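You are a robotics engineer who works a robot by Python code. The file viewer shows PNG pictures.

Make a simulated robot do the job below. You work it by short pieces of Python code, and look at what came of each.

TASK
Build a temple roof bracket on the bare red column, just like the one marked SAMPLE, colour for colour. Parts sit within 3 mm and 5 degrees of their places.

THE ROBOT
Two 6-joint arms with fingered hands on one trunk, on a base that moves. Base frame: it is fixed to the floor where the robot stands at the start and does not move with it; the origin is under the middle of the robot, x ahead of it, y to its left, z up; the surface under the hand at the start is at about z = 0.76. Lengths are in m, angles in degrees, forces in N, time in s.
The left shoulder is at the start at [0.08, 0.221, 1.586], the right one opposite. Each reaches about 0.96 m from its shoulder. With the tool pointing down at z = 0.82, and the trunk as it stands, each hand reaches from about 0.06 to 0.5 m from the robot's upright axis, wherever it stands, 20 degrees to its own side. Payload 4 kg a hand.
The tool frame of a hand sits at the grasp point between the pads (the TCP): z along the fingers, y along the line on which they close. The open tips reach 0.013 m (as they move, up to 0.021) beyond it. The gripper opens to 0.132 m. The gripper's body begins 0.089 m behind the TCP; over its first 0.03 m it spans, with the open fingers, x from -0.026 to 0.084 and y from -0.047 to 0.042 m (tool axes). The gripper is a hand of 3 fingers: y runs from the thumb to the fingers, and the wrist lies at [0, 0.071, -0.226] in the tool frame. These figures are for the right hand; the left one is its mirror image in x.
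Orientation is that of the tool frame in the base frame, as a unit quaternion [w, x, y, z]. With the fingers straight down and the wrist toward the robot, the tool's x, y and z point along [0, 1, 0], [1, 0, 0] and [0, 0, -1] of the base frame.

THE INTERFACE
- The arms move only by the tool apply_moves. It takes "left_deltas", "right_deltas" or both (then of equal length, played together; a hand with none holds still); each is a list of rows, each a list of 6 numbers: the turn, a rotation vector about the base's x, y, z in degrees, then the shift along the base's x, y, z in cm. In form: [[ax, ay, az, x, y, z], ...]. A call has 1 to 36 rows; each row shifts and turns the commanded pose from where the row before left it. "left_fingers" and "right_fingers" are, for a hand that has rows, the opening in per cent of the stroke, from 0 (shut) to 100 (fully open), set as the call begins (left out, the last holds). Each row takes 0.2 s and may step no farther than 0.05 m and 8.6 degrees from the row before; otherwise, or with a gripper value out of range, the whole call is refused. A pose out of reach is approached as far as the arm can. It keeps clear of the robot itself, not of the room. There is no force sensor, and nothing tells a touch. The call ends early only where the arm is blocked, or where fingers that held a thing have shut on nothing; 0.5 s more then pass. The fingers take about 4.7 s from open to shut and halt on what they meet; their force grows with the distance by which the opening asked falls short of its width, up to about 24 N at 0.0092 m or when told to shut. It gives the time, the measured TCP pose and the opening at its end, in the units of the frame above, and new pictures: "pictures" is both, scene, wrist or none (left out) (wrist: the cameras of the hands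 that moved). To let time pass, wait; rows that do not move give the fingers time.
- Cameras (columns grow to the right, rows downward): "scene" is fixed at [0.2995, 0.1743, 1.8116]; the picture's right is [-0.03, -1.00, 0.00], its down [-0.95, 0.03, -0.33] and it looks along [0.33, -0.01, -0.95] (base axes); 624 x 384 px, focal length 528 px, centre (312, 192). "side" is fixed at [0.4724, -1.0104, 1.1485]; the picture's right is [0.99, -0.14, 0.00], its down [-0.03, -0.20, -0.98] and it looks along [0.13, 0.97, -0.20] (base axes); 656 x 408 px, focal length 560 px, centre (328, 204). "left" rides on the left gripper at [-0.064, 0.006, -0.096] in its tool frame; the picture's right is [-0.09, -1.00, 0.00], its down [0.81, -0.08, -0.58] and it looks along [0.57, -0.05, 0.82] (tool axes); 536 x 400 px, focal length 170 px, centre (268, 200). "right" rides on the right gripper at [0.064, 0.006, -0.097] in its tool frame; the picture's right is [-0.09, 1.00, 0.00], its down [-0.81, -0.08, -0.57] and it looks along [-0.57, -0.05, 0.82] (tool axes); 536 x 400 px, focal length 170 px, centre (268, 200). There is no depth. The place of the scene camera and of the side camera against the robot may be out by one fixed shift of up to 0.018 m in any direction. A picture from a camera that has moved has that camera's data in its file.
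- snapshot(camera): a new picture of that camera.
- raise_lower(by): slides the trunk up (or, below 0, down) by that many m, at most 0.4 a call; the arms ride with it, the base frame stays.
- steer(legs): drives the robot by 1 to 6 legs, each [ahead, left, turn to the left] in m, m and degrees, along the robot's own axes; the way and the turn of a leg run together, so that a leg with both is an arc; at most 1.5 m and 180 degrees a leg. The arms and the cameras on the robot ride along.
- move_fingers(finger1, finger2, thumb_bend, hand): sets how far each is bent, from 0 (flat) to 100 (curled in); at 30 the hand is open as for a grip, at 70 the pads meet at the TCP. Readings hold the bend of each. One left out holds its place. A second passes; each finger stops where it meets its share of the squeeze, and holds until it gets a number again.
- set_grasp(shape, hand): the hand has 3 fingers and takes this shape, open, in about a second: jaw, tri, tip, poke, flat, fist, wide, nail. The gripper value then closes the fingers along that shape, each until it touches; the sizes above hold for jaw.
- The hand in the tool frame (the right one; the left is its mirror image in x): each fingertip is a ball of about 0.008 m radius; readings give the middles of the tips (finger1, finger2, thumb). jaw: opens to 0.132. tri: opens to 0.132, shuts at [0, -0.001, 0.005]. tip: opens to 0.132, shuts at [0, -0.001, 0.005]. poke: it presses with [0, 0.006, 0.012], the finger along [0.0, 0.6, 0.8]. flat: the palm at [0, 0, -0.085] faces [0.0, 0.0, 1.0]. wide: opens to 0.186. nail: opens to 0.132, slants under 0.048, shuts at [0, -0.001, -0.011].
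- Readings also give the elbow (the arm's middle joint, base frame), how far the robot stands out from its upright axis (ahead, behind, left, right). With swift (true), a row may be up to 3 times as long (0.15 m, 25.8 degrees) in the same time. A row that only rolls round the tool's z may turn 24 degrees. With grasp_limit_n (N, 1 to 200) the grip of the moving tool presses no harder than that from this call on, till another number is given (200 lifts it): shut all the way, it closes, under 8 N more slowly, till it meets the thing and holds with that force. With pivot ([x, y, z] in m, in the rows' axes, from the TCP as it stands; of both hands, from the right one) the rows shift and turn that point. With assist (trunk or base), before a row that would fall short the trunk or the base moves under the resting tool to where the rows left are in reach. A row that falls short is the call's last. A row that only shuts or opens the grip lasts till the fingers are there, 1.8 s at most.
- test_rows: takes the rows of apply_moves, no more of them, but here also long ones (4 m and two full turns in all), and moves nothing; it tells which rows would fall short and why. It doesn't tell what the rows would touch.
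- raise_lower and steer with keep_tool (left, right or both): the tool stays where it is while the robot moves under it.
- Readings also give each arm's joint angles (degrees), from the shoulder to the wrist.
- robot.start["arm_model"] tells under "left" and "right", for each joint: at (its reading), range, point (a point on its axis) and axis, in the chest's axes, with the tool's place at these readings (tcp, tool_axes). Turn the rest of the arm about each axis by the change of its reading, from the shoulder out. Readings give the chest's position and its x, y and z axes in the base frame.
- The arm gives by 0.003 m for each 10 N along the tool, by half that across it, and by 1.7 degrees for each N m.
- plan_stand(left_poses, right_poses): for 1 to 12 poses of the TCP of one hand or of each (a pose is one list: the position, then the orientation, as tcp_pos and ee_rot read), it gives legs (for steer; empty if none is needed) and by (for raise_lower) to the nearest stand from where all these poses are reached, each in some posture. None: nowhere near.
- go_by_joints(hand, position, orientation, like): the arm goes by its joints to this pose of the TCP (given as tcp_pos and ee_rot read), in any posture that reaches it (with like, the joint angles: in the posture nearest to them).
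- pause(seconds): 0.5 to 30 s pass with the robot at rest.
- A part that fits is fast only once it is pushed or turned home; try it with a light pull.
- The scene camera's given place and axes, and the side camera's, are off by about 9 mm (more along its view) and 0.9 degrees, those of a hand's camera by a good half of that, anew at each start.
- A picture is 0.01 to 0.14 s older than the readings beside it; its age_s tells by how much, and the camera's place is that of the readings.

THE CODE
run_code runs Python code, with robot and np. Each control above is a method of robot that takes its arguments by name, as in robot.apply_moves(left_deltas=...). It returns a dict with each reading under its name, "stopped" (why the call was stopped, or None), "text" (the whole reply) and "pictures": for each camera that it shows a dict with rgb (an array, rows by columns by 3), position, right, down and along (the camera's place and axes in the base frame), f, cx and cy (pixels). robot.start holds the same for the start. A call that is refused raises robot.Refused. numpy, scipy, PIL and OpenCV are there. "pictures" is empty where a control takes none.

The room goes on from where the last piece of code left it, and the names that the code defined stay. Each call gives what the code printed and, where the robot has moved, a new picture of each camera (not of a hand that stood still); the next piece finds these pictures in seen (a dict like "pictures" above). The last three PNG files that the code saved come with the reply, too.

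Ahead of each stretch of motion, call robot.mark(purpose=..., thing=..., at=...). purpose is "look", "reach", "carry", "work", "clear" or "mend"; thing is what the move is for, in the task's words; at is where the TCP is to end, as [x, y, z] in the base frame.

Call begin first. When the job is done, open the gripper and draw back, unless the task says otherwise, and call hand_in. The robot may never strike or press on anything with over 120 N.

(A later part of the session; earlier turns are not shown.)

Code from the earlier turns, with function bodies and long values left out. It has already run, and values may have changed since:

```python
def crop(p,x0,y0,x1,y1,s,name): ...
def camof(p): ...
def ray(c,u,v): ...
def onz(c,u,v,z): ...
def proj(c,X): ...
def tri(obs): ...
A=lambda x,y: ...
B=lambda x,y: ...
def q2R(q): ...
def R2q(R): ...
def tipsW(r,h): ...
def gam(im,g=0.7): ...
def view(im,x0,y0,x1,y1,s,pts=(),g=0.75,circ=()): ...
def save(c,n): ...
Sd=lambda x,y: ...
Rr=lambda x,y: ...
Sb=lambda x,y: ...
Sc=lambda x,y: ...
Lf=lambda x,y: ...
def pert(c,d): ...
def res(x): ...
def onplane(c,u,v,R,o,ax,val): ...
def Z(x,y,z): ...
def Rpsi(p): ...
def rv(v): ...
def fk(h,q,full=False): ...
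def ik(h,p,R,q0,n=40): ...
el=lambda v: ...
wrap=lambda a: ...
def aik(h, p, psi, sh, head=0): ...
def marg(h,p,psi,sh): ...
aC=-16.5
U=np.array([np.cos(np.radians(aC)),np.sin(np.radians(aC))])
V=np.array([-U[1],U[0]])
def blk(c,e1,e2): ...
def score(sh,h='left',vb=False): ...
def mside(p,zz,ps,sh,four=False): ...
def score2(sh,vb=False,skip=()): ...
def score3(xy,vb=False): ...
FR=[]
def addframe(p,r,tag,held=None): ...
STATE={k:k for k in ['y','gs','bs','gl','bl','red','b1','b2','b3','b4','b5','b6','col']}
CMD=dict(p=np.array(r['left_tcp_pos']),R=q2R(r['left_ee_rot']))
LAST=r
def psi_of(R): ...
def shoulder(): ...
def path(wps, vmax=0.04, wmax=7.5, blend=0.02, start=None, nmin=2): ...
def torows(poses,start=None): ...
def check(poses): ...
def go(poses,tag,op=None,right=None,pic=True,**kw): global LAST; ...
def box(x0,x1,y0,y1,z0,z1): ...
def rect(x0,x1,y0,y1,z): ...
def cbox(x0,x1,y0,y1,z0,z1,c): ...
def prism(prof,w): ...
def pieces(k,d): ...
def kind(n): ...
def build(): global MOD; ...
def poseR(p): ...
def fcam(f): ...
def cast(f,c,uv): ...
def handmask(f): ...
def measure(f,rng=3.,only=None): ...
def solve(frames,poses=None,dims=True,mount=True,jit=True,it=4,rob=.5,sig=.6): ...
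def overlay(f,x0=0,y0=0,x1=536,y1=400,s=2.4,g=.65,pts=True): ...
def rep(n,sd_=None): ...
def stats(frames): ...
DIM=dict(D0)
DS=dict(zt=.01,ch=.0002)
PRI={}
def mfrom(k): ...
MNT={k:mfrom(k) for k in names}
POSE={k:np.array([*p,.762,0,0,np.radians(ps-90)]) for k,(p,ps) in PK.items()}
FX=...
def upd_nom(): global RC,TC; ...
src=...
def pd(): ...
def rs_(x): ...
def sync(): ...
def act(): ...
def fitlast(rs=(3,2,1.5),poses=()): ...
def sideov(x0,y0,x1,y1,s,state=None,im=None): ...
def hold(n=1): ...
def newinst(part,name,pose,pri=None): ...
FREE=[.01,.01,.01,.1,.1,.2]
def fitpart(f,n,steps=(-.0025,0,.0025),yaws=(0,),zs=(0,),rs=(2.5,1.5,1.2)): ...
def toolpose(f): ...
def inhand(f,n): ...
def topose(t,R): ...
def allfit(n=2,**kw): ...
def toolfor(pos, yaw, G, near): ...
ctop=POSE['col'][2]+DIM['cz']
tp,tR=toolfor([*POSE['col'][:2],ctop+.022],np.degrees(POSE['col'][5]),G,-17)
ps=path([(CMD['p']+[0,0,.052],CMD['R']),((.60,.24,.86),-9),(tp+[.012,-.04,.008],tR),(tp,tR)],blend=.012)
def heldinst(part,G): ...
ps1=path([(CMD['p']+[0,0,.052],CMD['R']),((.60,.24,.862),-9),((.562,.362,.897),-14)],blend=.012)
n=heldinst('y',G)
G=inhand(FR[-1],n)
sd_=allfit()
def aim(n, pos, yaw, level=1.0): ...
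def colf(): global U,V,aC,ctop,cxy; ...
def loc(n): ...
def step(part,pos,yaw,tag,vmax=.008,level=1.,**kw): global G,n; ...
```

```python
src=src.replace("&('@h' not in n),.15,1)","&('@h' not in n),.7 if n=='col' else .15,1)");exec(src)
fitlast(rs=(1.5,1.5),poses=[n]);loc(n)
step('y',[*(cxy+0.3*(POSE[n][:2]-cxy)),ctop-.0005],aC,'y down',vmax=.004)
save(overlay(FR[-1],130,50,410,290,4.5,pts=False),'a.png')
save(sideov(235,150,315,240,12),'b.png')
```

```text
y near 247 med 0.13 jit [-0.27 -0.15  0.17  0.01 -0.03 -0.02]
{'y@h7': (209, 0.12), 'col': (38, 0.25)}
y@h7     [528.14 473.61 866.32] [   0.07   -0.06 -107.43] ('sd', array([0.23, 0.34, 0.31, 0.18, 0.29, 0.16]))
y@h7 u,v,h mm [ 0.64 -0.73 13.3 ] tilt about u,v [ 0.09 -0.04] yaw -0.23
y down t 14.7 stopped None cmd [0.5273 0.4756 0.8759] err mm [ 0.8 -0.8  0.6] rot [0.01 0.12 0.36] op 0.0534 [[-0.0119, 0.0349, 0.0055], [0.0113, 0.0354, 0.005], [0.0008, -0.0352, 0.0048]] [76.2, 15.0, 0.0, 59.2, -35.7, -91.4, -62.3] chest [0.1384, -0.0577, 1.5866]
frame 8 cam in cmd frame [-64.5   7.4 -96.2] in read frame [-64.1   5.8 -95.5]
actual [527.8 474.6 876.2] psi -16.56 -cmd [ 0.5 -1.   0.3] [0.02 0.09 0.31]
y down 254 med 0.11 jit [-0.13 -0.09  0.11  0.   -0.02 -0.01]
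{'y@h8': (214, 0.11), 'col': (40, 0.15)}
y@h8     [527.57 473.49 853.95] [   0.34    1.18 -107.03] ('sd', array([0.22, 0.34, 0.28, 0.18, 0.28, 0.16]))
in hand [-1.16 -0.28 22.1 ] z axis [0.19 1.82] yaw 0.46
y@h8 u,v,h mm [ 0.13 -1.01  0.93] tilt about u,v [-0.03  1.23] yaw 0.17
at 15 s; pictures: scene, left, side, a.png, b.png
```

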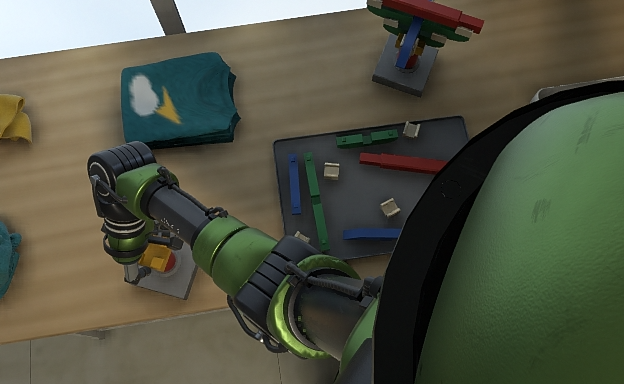

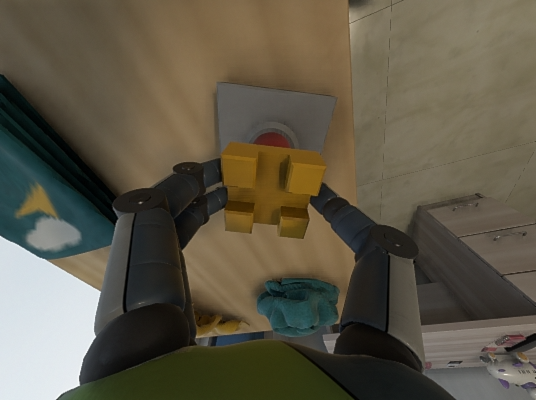

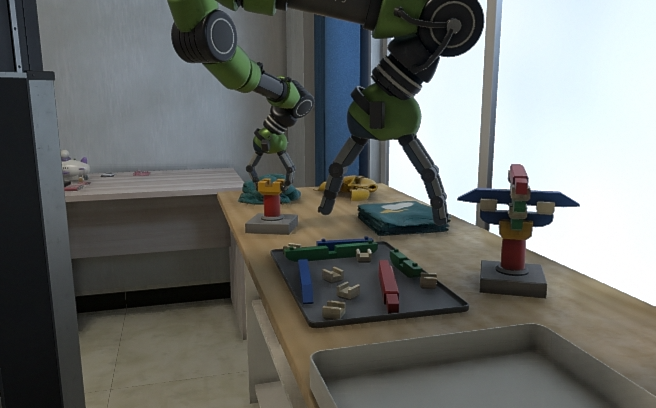

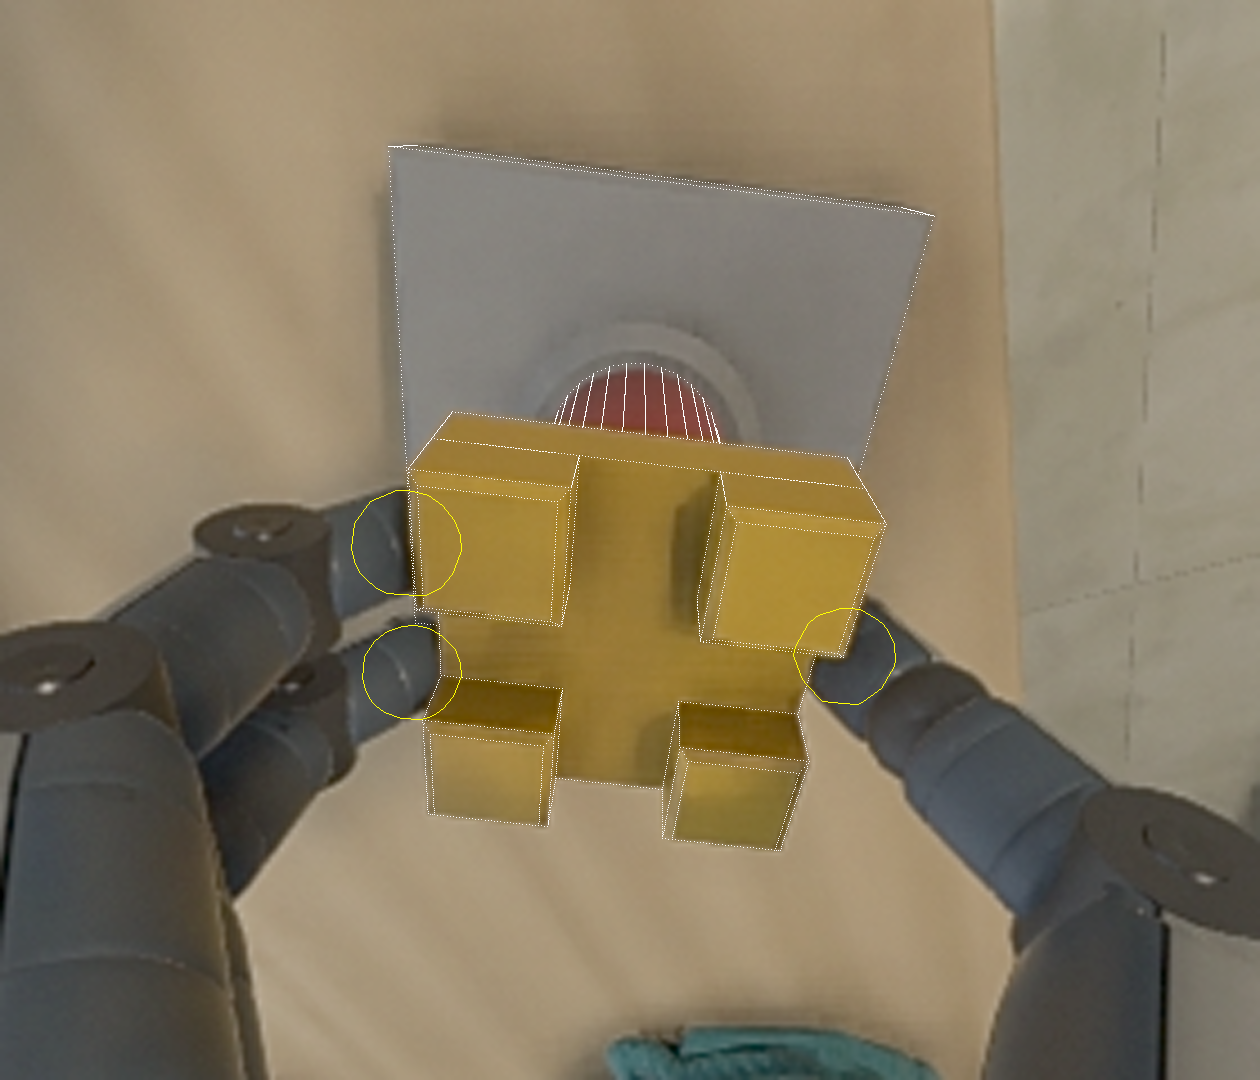

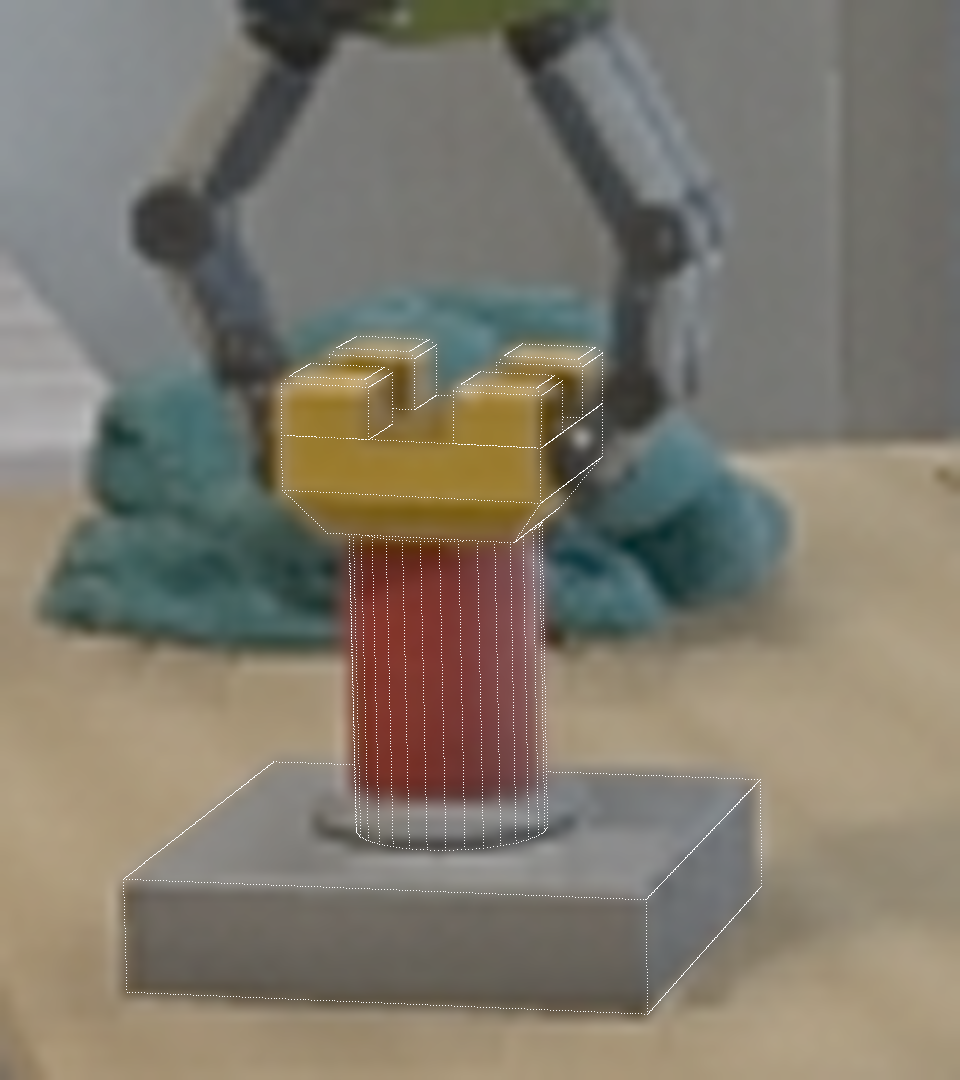

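```python
def release(part,op,up,name=None,nh=1):
    sync();n0=STATE[part]
    robot.mark(purpose="clear",thing=name or part,at=[float(v) for v in CMD['p']+[0,0,up]])
    go(hold(nh),'open',op=op,pic=False)
    go(path([(CMD['p']+[0,0,up],CMD['R'])],vmax=.02),'above '+part);act()
    nn=part+'@p%d'%(len(FR)-1);newinst(part,nn,POSE[n0],FREE);return nn
n=release('y',.074,.045,'yellow cap block');POSE[n][2:5]=[ctop,0,0]
fitlast(poses=[n]);loc(n)
save(overlay(FR[-1],180,50,360,230,6,pts=False),'a.png')
def grasp(part,near,off,h):
    p=POSE[STATE[part]];ps=np.degrees(p[5])+90;ps=near+(ps-near+90)%180-90;R=Rpsi(ps)
    return p[:3]+R[:,0]*off+[0,0,h+.0045],ps
gp,gpsi=grasp('gs',-173,.026,.020);print(gp,gpsi)
sync();ps=path([((.58,.39,.925),-50),(gp+[-.015,.03,.06],gpsi+12),(gp+[0,0,.035],gpsi)]);check(ps+[(gp,Rpsi(gpsi))])
```

```text
open t 15.8 stopped None cmd [0.5278 0.4746 0.8762] err mm [ 0.5 -0.3 -0.3] rot [-0.09 -0.04  0.05] op 0.0726 [[-0.0119, 0.0433, 0.0047], [0.0111, 0.0438, 0.0046], [-0.0003, -0.0461, 0.0037]] [76.2, 15.0, 0.0, 59.1, -35.7, -91.3, -62.3] chest [0.1389, -0.0567, 1.5854]
above y t 17.1 stopped None cmd [0.5278 0.4746 0.9212] err mm [ 1.6 -0.7 -0.9] rot [-0.09 -0.04  0.05] op 0.0729 [[-0.0119, 0.0433, 0.0047], [0.0111, 0.0438, 0.0046], [-0.0003, -0.0461, 0.0037]] [76.0, 12.4, 0.0, 70.4, -36.1, -98.5, -67.2] chest [0.1389, -0.0566, 1.5854]
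frame 9 cam in cmd frame [-63.6   6.6 -94.1] in read frame [-63.6   4.9 -95. ]
actual [528.2 474.6 919.5] psi -16.57 -cmd [ 0.5 -0.  -1.7] [ 0.    0.08 -0.01]
above y 178 med 0.14 jit [-0.91 -0.15  0.    0.02 -0.14 -0.06]
{'y@p9': (123, 0.13), 'col': (55, 0.22)}
y@p9     [527.56 473.89 853.8 ] [  -0.56   -0.18 -107.15] ('sd', array([0.33, 0.45, 0.45, 0.81, 0.69, 0.27]))
y@p9 u,v,h mm [-0.   -0.63  0.78] tilt about u,v [-0.49 -0.33] yaw 0.05
[0.7828 0.0381 0.7865] -173.39483448671012
[0.5338 0.4655 0.9201] -20.2 (np.float64(0.627), array([ 74.,  11.,   0.,  71., -37., -98., -69.]))
[0.5438 0.4491 0.9212] -26.6 (np.float64(0.617), array([ 72.,   9.,   0.,  74., -38., -96., -72.]))
[0.555  0.4309 0.9224] -33.8 (np.float64(0.607), array([ 68.,   7.,   0.,  77., -39., -94., -76.]))
[0.5661 0.4127 0.9235] -41.0 (np.float64(0.599), array([ 65.,   5.,   0.,  80., -39., -92., -79.]))
[0.5773 0.3944 0.9244] -48.2 (np.float64(0.591), array([ 62.,   3.,   0.,  82., -40., -90., -83.]))
[0.5891 0.3743 0.9212] -55.4 (np.float64(0.586), array([ 59.,   2.,   0.,  83., -40., -88., -85.]))
[0.6013 0.3536 0.9161] -62.6 (np.float64(0.584), array([ 55.,   0.,   0.,  84., -40., -85., -88.]))
[0.6134 0.3328 0.911 ] -69.8 (np.float64(0.583), array([ 51.,  -1.,   0.,  84., -40., -82., -90.]))
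[0.6255 0.312  0.906 ] -77.0 (np.float64(0.583), array([ 48.,  -1.,   0.,  84., -40., -79., -92.]))
[0.6376 0.2912 0.9009] -84.2 (np.float64(0.584), array([ 44.,  -2.,   0.,  84., -40., -76., -95.]))
[0.6498 0.2704 0.8958] -91.4 (np.float64(0.587), array([ 41.,  -2.,   0.,  83., -40., -73., -97.]))
[0.6619 0.2496 0.8908] -98.6 (np.float64(0.59), array([  38.,   -2.,    0.,   82.,  -40.,  -70., -100.]))
[0.674  0.2288 0.8857] -105.8 (np.float64(0.594), array([  35.,   -2.,    0.,   81.,  -40.,  -67., -102.]))
[0.6861 0.208  0.8806] -113.0 (np.float64(0.599), array([  32.,   -1.,    0.,   80.,  -39.,  -63., -105.]))
[0.6983 0.1872 0.8756] -120.2 (np.float64(0.605), array([  29.,   -1.,    0.,   78.,  -39.,  -60., -108.]))
[0.7104 0.1664 0.8705] -127.4 (np.float64(0.611), array([  26.,    0.,    0.,   76.,  -38.,  -56., -112.]))
[0.7225 0.1456 0.8654] -134.5 (np.float64(0.619), array([  24.,    2.,    0.,   74.,  -37.,  -52., -116.]))
[0.7346 0.1249 0.8604] -141.7 (np.float64(0.627), array([  22.,    3.,    0.,   71.,  -35.,  -49., -120.]))
[0.7468 0.1041 0.8553] -148.9 (np.float64(0.636), array([  20.,    5.,    0.,   68.,  -33.,  -45., -125.]))
[0.7589 0.0833 0.8502] -156.1 (np.float64(0.646), array([  18.,    7.,    0.,   65.,  -31.,  -41., -130.]))
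[0.77   0.0634 0.8421] -163.3 (np.float64(0.658), array([  17.,    9.,    0.,   60.,  -28.,  -36., -136.]))
[0.7783 0.0471 0.829 ] -169.8 (np.float64(0.673), array([  16.,   12.,    0.,   54.,  -26.,  -31., -141.]))
[0.7828 0.0381 0.8215] -173.4 (np.float64(0.682), array([  15.,   14.,    0.,   50.,  -24.,  -27., -145.]))
[0.7828 0.0381 0.7865] -173.4 (np.float64(0.71), array([  15.,   20.,    0.,   32.,  -38.,  -18., -130.]))
every row is in reach
left fingertips at the last pose, as now bent (base frame): [[0.737, 0.045, 0.782], [0.74, 0.021, 0.782], [0.828, 0.043, 0.783]]
at 17 s; pictures: scene, left, side, a.png
```

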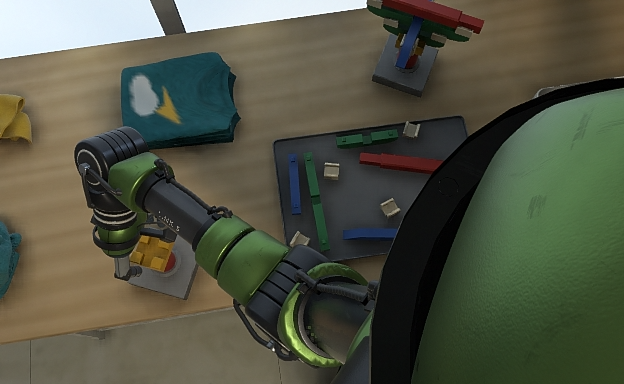

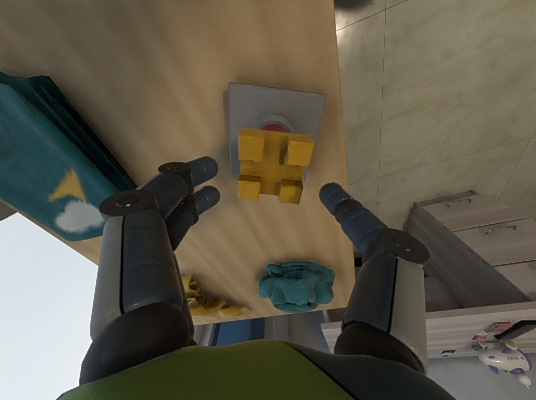

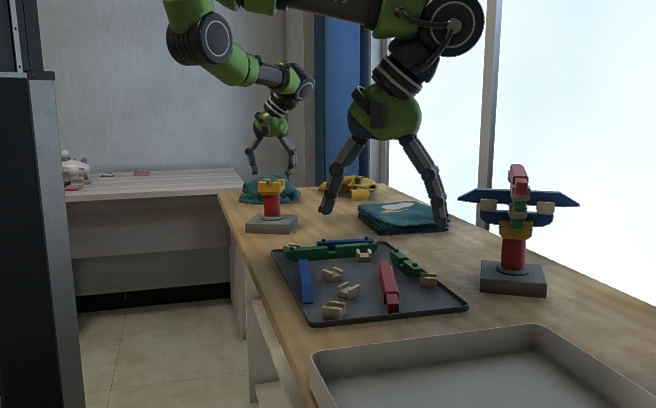

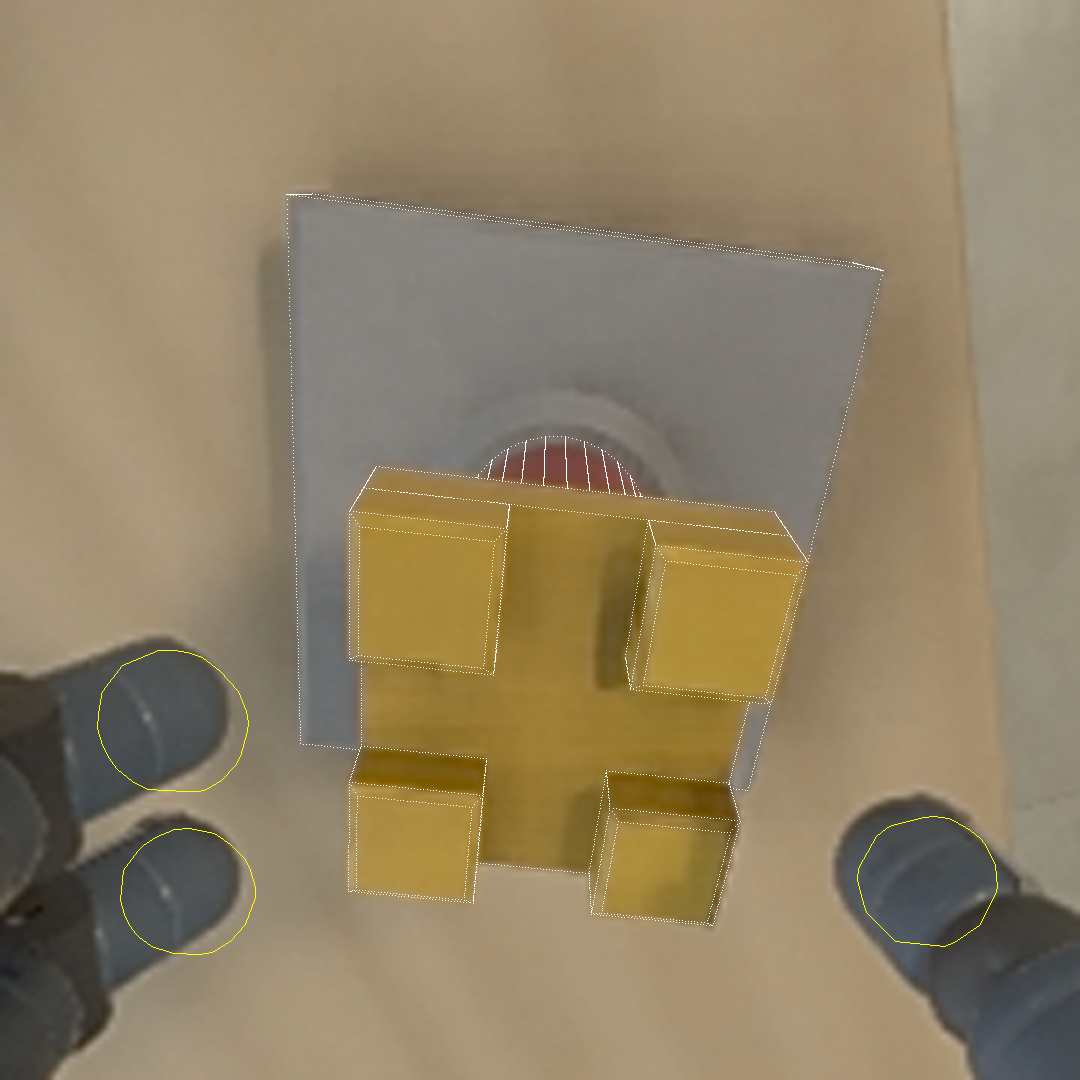

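```python
src=src.replace("X=f['tcp']+f['R']@(ch[i]","X=tq+Rq@(ch[i]").replace("c=fcam(f);m[335:]=1","c=fcam(f);m[335:]=1;tq,Rq=toolpose(f)").replace("q=proj(c,f['tcp']+f['R']@t+.008*SPH)","tq,Rq=toolpose(f);q=proj(c,tq+Rq@t+.008*SPH)")
exec(src)
def flat(n): POSE[n][3:5]=0;PRI[n]=(POSE[n].copy(),np.array([.01,.01,.01,.002,.002,.2]))
flat(n)
def trunk(by,tag,**kw):
    global LAST
    r=robot.raise_lower(by=by,**kw);LAST=r
    if not kw: CMD['p']=CMD['p']+[0,0,by]
    s=robot.snapshot(camera='left');f=addframe(s['pictures']['left'],r,tag);f['cmd']=dict(CMD)
    print(tag,r['t'],r['stopped'],r['left_opening'],r['left_fingertips'],r['left_joint angles'],r['chest position'],r['right_tcp_pos']);act()
robot.mark(purpose="reach",thing="short green arm",at=[float(v) for v in gp])
ps=path([((.58,.39,.925),-50),(gp+[0,0,.078],gpsi)])
go(ps,'to gs',op=.032,pic=False)
trunk(-.045,'hover gs')
fitlast(rs=(4,3,2,1.5))
save(overlay(FR[-1],pts=False),'a.png')
```

```text
to gs t 22.2 stopped None cmd [0.7828 0.0381 0.8645] err mm [-1.8  2.3  0.6] rot [0.3  0.34 0.2 ] op 0.0313 [[-0.0115, 0.0238, 0.0059], [0.0129, 0.0242, 0.0066], [-0.0003, -0.0249, 0.004]] [15.3, 8.8, 0.0, 65.9, -18.5, -37.6, -152.0] chest [0.1387, -0.0586, 1.5856]
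hover gs 23.5 None 0.0313 [[-0.0115, 0.0238, 0.0059], [0.0129, 0.0242, 0.0066], [-0.0003, -0.0249, 0.004]] [15.4, 8.8, 0.0, 65.9, -18.3, -37.6, -152.1] [0.1392, -0.0588, 1.5393] [0.637, -0.321, 0.9366]
actual [783.   40.3 821.9] psi -173.16 -cmd [0.3 2.3 2.4] [0.25 0.29 0.23]
hover gs 570 med 0.14 jit [-1.32  1.1   1.67 -0.11  0.   -0.07]
{'gs': (163, 0.14), 'bl': (159, 0.13), 'red': (82, 0.16), 'b1': (21, 0.7), 'b3': (101, 0.1), 'b4': (39, 0.17), 'b5': (5, 0.2)}
at 23 s; pictures: scene, right, left, side, a.png
```

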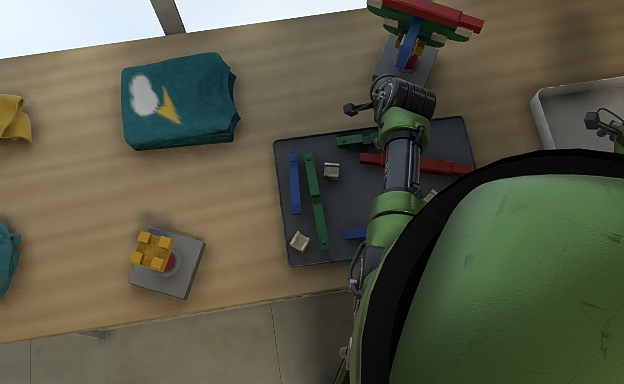

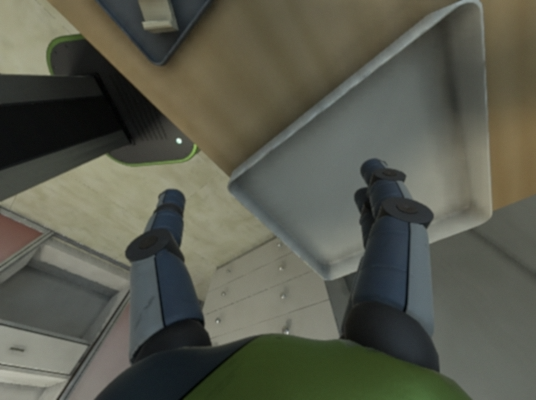

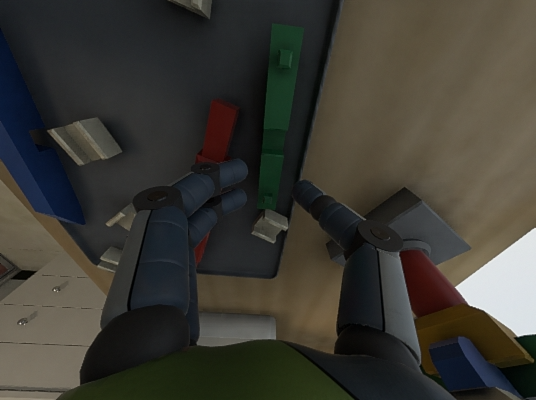

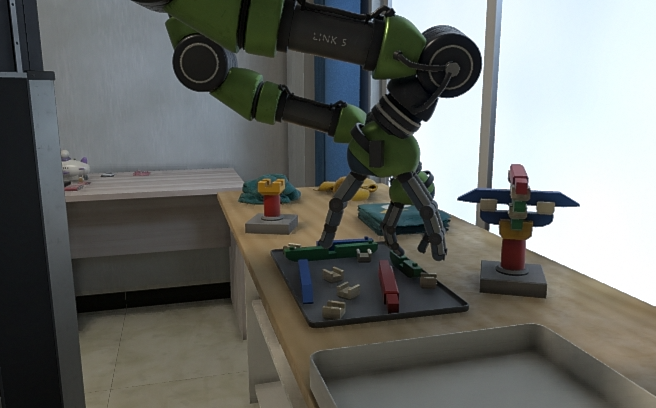

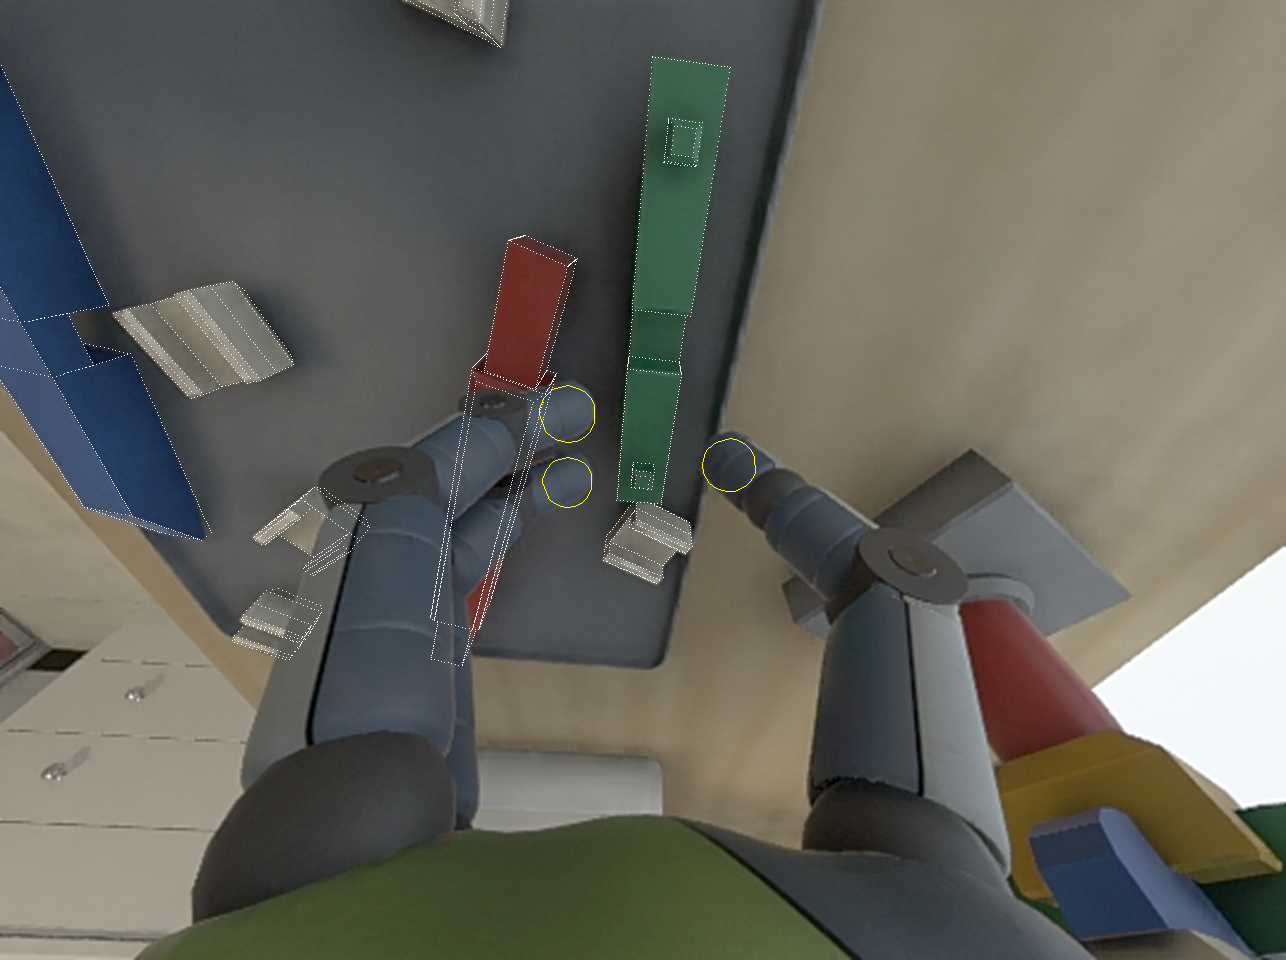

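```python
sd_=allfit();stats(FR);print(MNT['left'],RC@MNT['left'][:3]);rep('col',sd_);rep('gs',sd_);rep('b1');loc(STATE['y'])
def toolto(pos,R):
    # command that takes the tool (as vision has it) to pos,R
    if np.isscalar(R): R=Rpsi(R)
    t,R0=toolpose(FR[-1]);sync();return CMD['p']+np.array(pos)-t,R@R0.T@CMD['R']
gp,gpsi=grasp('gs',-173,.026,.020)
tp,tR=toolto(gp,gpsi)
go(path([(tp+[0,0,.02],tR),(tp,tR)],vmax=.014,blend=.004),'at gs');act();fitlast();G=inhand(FR[-1],'gs')
```

```text
start 94 med 0.28 jit [-0.13  0.04 -0.21  0.01 -0.05 -0.02]
stand 287 med 0.09 jit [-0.1   0.26  0.33 -0.07 -0.05  0.01]
hover y 951 med 0.11 jit [-0.22  0.43 -0.36 -0.03  0.   -0.02]
at y 1074 med 0.1 jit [ 0.19 -0.18  0.14  0.04  0.03  0.04]
grip y 1047 med 0.1 jit [ 0.21 -0.16  0.2   0.02  0.03  0.03]
carry y 376 med 0.12 jit [ 0.34 -0.09 -0.49  0.01  0.05 -0.02]
over col 251 med 0.11 jit [ 0.21  0.04  0.03 -0.01  0.03  0.01]
y near 246 med 0.12 jit [-0.01 -0.13  0.18  0.01 -0.   -0.  ]
y down 251 med 0.1 jit [ 0.2   0.03 -0.   -0.    0.02  0.01]
above y 169 med 0.14 jit [-0.65 -0.08 -0.02  0.01 -0.1  -0.04]
hover gs 570 med 0.13 jit [-0.04 -0.18  0.27  0.01  0.02 -0.  ]
[-0.0006  0.0027 -0.0032  0.0048 -0.0055 -0.0074] [ 0.0005  0.0006 -0.0042]
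col      [527.98 475.93 758.  ] [ -0.     0.   -17.15] ('sd', array([0.32, 0.36, 0.35, 0.01, 0.01, 0.11]))
gs       [780.42  65.18 762.16] [ -0.    -0.   -83.44] ('sd', array([0.21, 0.21, 0.33, 0.01, 0.01, 0.08]))
b1       [710.54 143.   762.16] [-0.    0.   83.32] 
y@p9 u,v,h mm [ 0.05 -0.63  0.63] tilt about u,v [-0. -0.] yaw 0.12
at gs t 24.7 stopped None cmd [0.7834 0.0393 0.787 ] err mm [-0.7 -0.5  0.2] rot [-0.38 -0.28 -0.22] op 0.0313 [[-0.0115, 0.0238, 0.0059], [0.0129, 0.0242, 0.0066], [-0.0003, -0.0249, 0.004]] [15.7, 11.2, 0.0, 56.4, -20.6, -30.0, -149.0] chest [0.1389, -0.0583, 1.541]
frame 11 cam in cmd frame [-63.9   7.3 -95.1] in read frame [-63.6   6.4 -95.4]
actual [782.4  38.8 786.7] psi -173.7 -cmd [-1.  -0.6 -0.3] [-0.31 -0.26 -0.24]
at gs 566 med 0.13 jit [ 0.45 -0.03 -0.96 -0.   -0.01 -0.05]
{'gs': (222, 0.13), 'bl': (54, 0.14), 'red': (102, 0.2), 'b3': (115, 0.11), 'b4': (50, 0.11), 'b5': (16, 0.21), 'b6': (7, 0.05)}
in hand [-26.02  -0.53  25.17] z axis [ 0.35 -0.17] yaw -0.22
at 25 s; pictures: scene, left, side
```

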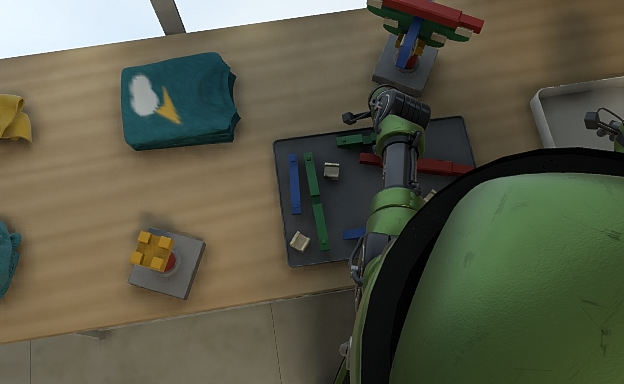

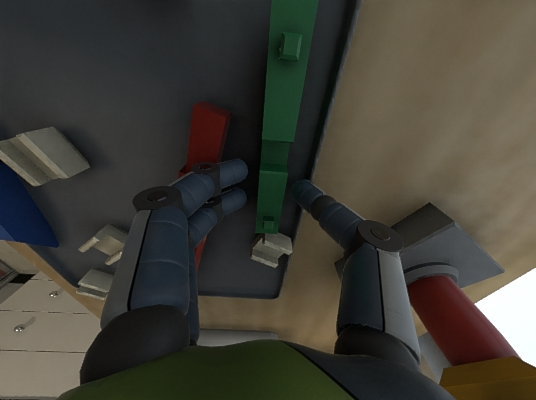

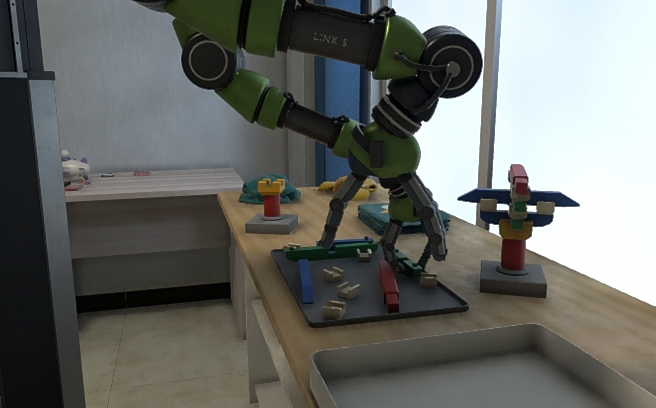

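```python
def grip(part,N=10):
    global G,n
    sync();go(hold(),'grip '+part,op=0,grasp_limit_n=N);act()
    f=FR[-1];p=POSE[STATE[part]].copy();n=part+'@g%d'%(len(FR)-1);newinst(part,n,p,FREE)
    f['jit']=FR[-2]['jit'].copy()
    f['use']=[v for v in f['state'].values() if v!=n];fitlast();del f['use']
    t,R=toolpose(f);ym=((f['tips'][0,1]+f['tips'][1,1])/2+f['tips'][2,1])/2;POSE[n][:3]+=R[:,1]*(ym-R[:,1]@(p[:3]-t))
    fitpart(f,n,steps=(-.0015,0,.0015));rep(n);G=inhand(f,n)
grip('gs')
save(overlay(FR[-1],150,0,400,260,4,pts=False),'a.png')
save(sideov(360,190,450,290,10),'b.png')
```

```text
grip gs t 26.0 stopped None cmd [0.7824 0.0388 0.7867] err mm [-0.2  0.2 -0.6] rot [-0.08  0.15 -0.14] op 0.0158 [[-0.0123, 0.0139, 0.0047], [0.0118, 0.0139, 0.0047], [-0.0004, -0.0166, 0.0025]] [15.7, 11.2, 0.0, 56.2, -20.7, -29.9, -149.0] chest [0.139, -0.0583, 1.541]
frame 12 cam in cmd frame [-64.    6.1 -95.3] in read frame [-63.6   6.3 -96. ]
actual [782.3  39.  786.2] psi -173.72 -cmd [-0.   0.2 -0.5] [ 0.01  0.01 -0.02]
grip gs 350 med 0.16 jit [ 0.37 -0.1  -0.86 -0.01 -0.03 -0.04]
{'bl': (54, 0.11), 'red': (104, 0.23), 'b3': (114, 0.11), 'b4': (50, 0.13), 'b5': (20, 0.23), 'b6': (8, 0.15)}
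gs@g12   [780.26  64.98 762.42] [ -0.75  -1.2  -84.08] 
in hand [-25.62  -0.48  24.27] z axis [-0.54  0.96] yaw 0.38
at 26 s; pictures: scene, left, side, a.png, b.png
```

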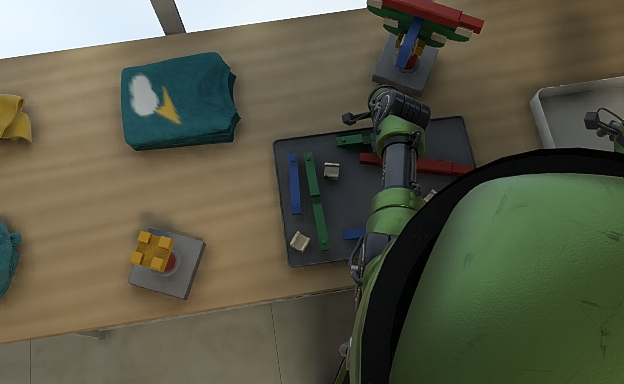

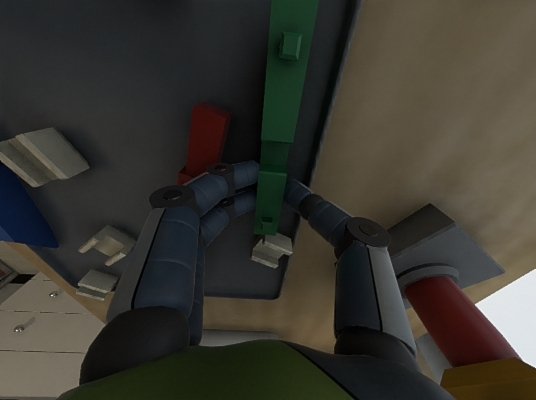

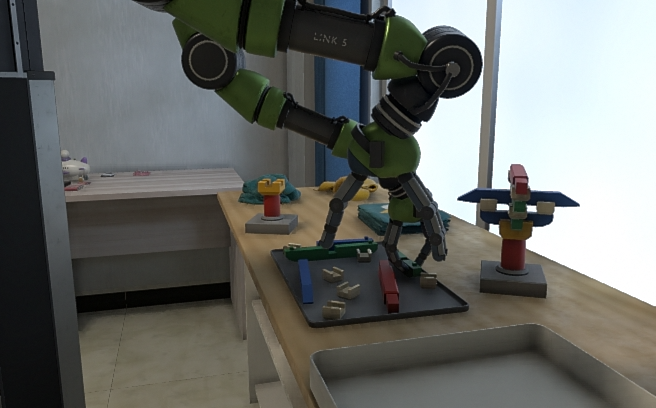

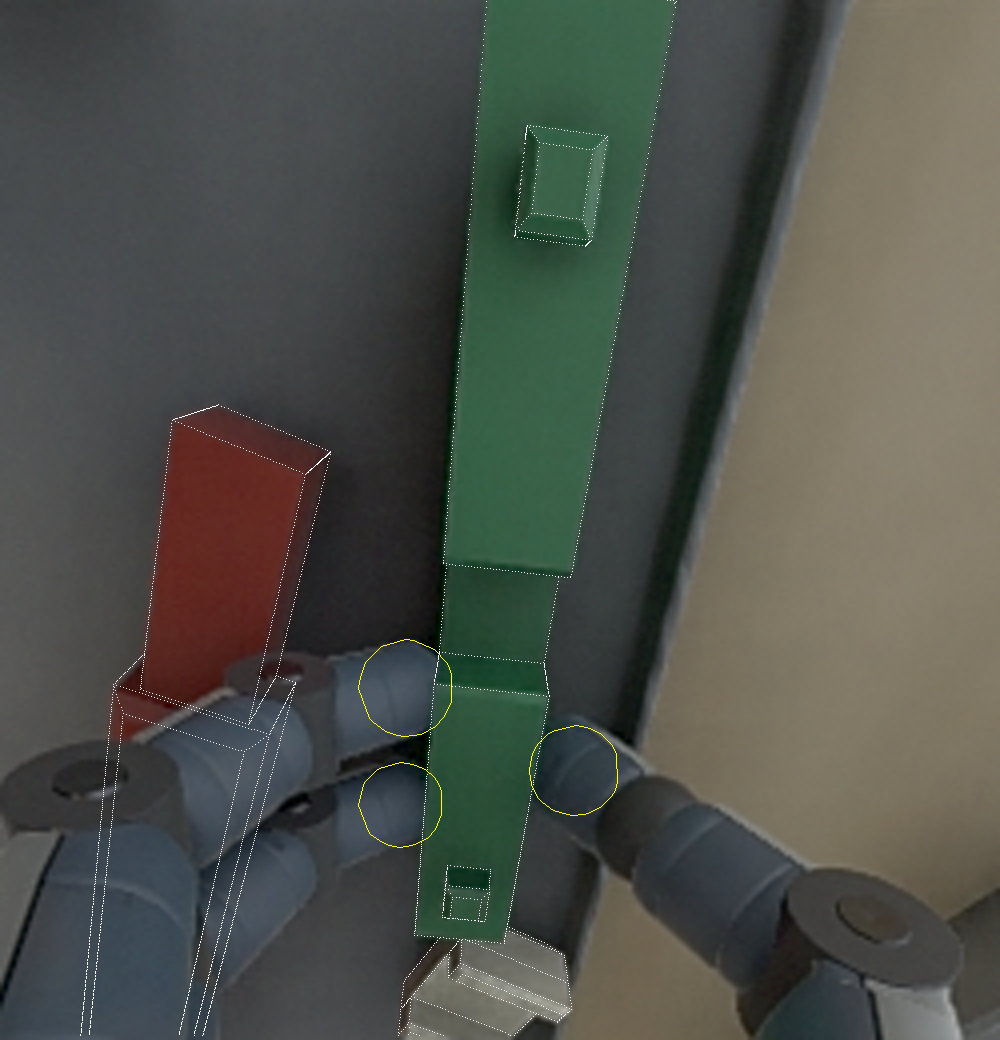

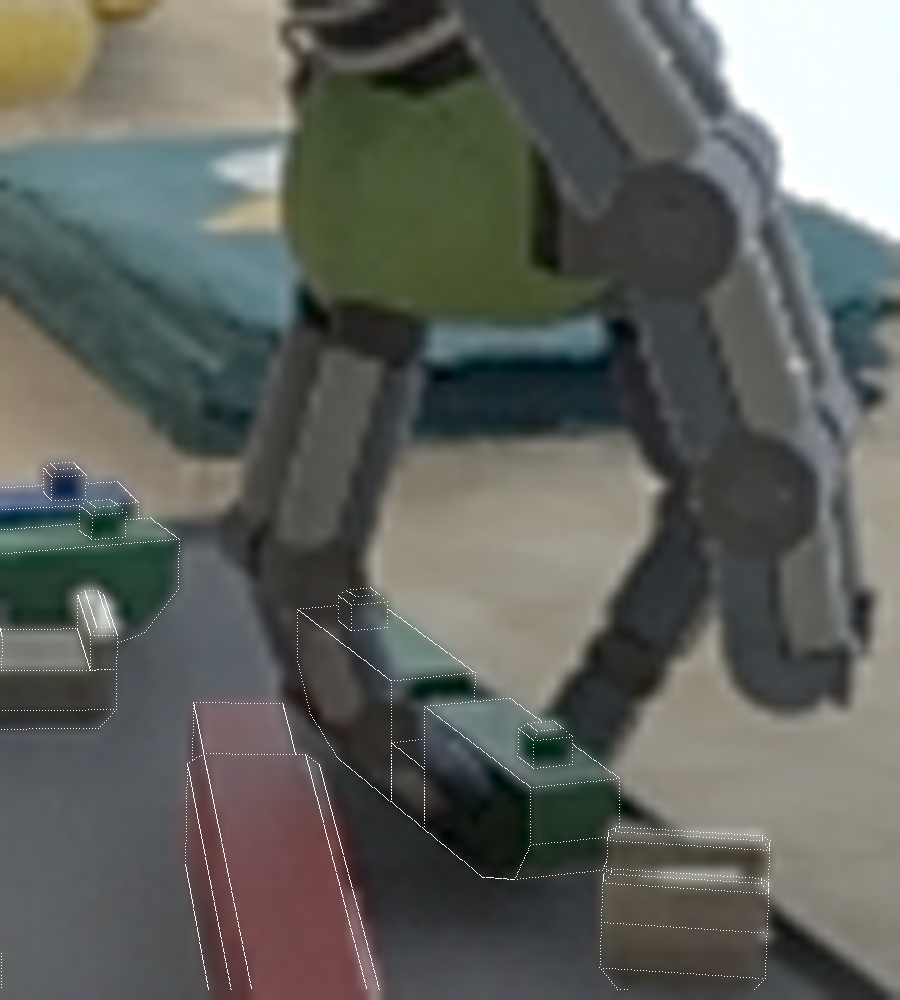

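```python
src=src.replace("prism([(s*n,0),(s*g.lt,0),","prism([(s*n,g.nc),(s*(n+g.nc),0),(s*g.lt,0),")
src=src.replace("prism([(s*n,0),(s*(L-g.a2),0),(s*(L-g.a1),g.h1),(s*L,g.ah-g.ae),(s*L,g.ah),(s*n,g.ah)],g.aw)",
 "prism([(s*(L-g.a2),0),(s*(L-g.a1),g.h1),(s*L,g.ah-g.ae),(s*L,g.ah)]+([(s*n,0),(s*n,g.ah-g.nc),(s*(n+g.nc),g.ah)] if k[0]=='g' else [(s*n,g.ah),(s*n,g.nc),(s*(n+g.nc),0)]),g.aw)")
src=src.replace("D0=dict(aw=.018,ah=.024,","D0=dict(nc=.0015,aw=.018,ah=.026,").replace("nw=.020,nd=.012","nw=.019,nd=.013").replace("yf=.024,yg=.020","yf=.023,yg=.019").replace("bh=.024,bf=.016,bg=.020","bh=.023,bf=.014,bg=.019").replace("ph=.006","ph=.007").replace("rw=.022,rh=.025","rw=.026,rh=.024").replace("le=.003","le=.006")
exec(src);DIM['nc']=.0015;DS['nc']=.0004;JS=np.array([.0006]*3+[.002]*3);build()
sd_=allfit();pd();G=inhand(FR[-1],n);colf()
def lev(G):
    y=np.arctan2(G[1][1,0],G[1][0,0]);return G[0],np.array([[np.cos(y),np.sin(y),0],[np.sin(y),-np.cos(y),0],[0,0,-1]])
Y=POSE[STATE['y']];z1=Y[2]+DIM['yf'];sync()
tp,tR=toolfor([*Y[:2],z1+.026],np.degrees(Y[5]),lev(G),-17)
ps=path([(CMD['p']+[0,0,.05],CMD['R']),((.735,.11,.87),-150),((.575,.41,.935),-42),(tp,tR)],blend=.015)
print(robot.test_rows(left_deltas=torows(ps))['text'],len(ps))
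robot.mark(purpose="carry",thing="short green arm into the yellow block",at=[float(v) for v in tp-[0,0,.025]])
go(ps,'gs over');act();n=heldinst('gs',G);fitlast(poses=[n]);G=inhand(FR[-1],n);loc(n);loc(STATE['y'])
save(overlay(FR[-1],150,0,400,260,4,pts=False),'a.png')
save(sideov(225,140,325,240,10),'b.png')
```

```text
{'aw': 18.3, 'ah': 26.0, 'Ls': 130.4, 'Ll': 209.7, 'nw': 18.9, 'nd': 13.2, 'ps': 50.1, 'pl': 90.0, 'pw': 8.2, 'ph': 7.0, 'yw': 57.9, 'yh': 35.7, 'yf': 22.7, 'yg': 18.9, 'yb': 42.0, 'yt': 10.5, 'bw': 30.3, 'bL': 30.3, 'bh': 23.2, 'bf': 14.1, 'bg': 18.9, 'bb': 23.1, 'bt': 5.2, 'lt': 108.1, 'lp': 74.2, 'le': 6.0, 'rL': 118.5, 'rm': 74.5, 'rw': 26.2, 'rh': 23.9, 're': 20.0, 'ch': 1.4, 'qw': 116.4, 'qh': 25.9, 'cr': 21.5, 'cz': 95.2, 'tw': 14.1, 'th': 10.5, 'ae': 11.6, 'a1': 7.9, 'h1': 4.8, 'a2': 24.4, 'zt': 762.0, 'nc': 1.2}
in hand [-25.8   -0.56  24.15] z axis [-0.32  1.03] yaw 0.34
every row is in reach
left fingertips at the last pose, as now bent (base frame): [[0.546, 0.484, 0.922], [0.553, 0.507, 0.922], [0.521, 0.504, 0.924]] 24
gs over t 31.5 stopped None cmd [0.5358 0.4996 0.9266] err mm [-1.1 -1.7  1.6] rot [-0.16  0.02  0.09] op 0.0142 [[-0.0123, 0.0139, 0.0047], [0.0118, 0.0139, 0.0047], [-0.0006, -0.0161, 0.0031]] [77.3, 15.0, 0.0, 75.9, -37.7, -104.6, -73.3] chest [0.1384, -0.058, 1.5407]
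frame 13 cam in cmd frame [-65.    3.9 -97.3] in read frame [-63.3   4.4 -95.5]
actual [533.3 498.8 928. ] psi -16.54 -cmd [-2.5 -0.8  1.4] [-0.12 -0.02  0.14]
gs over 334 med 0.14 jit [-0.74 -0.24  0.03 -0.11 -0.06 -0.11]
{'y@p9': (78, 0.17), 'gs@h13': (176, 0.13), 'col': (80, 0.12)}
gs@h13   [526.39 474.34 902.68] [ 1.4   0.75 73.07] ('sd', array([0.22, 0.18, 0.37, 0.29, 0.45, 0.1 ]))
in hand [-25.51  -0.63  25.27] z axis [-1.12  1.28] yaw 0.47
gs@h13 u,v,h mm [-1.09 -1.78 49.57] tilt about u,v [1.12 1.13] yaw 0.24
y@p9 u,v,h mm [ 0.13 -0.64  0.56] tilt about u,v [-0.   -0.01] yaw 0.16
at 31 s; pictures: scene, left, side, a.png, b.png
```

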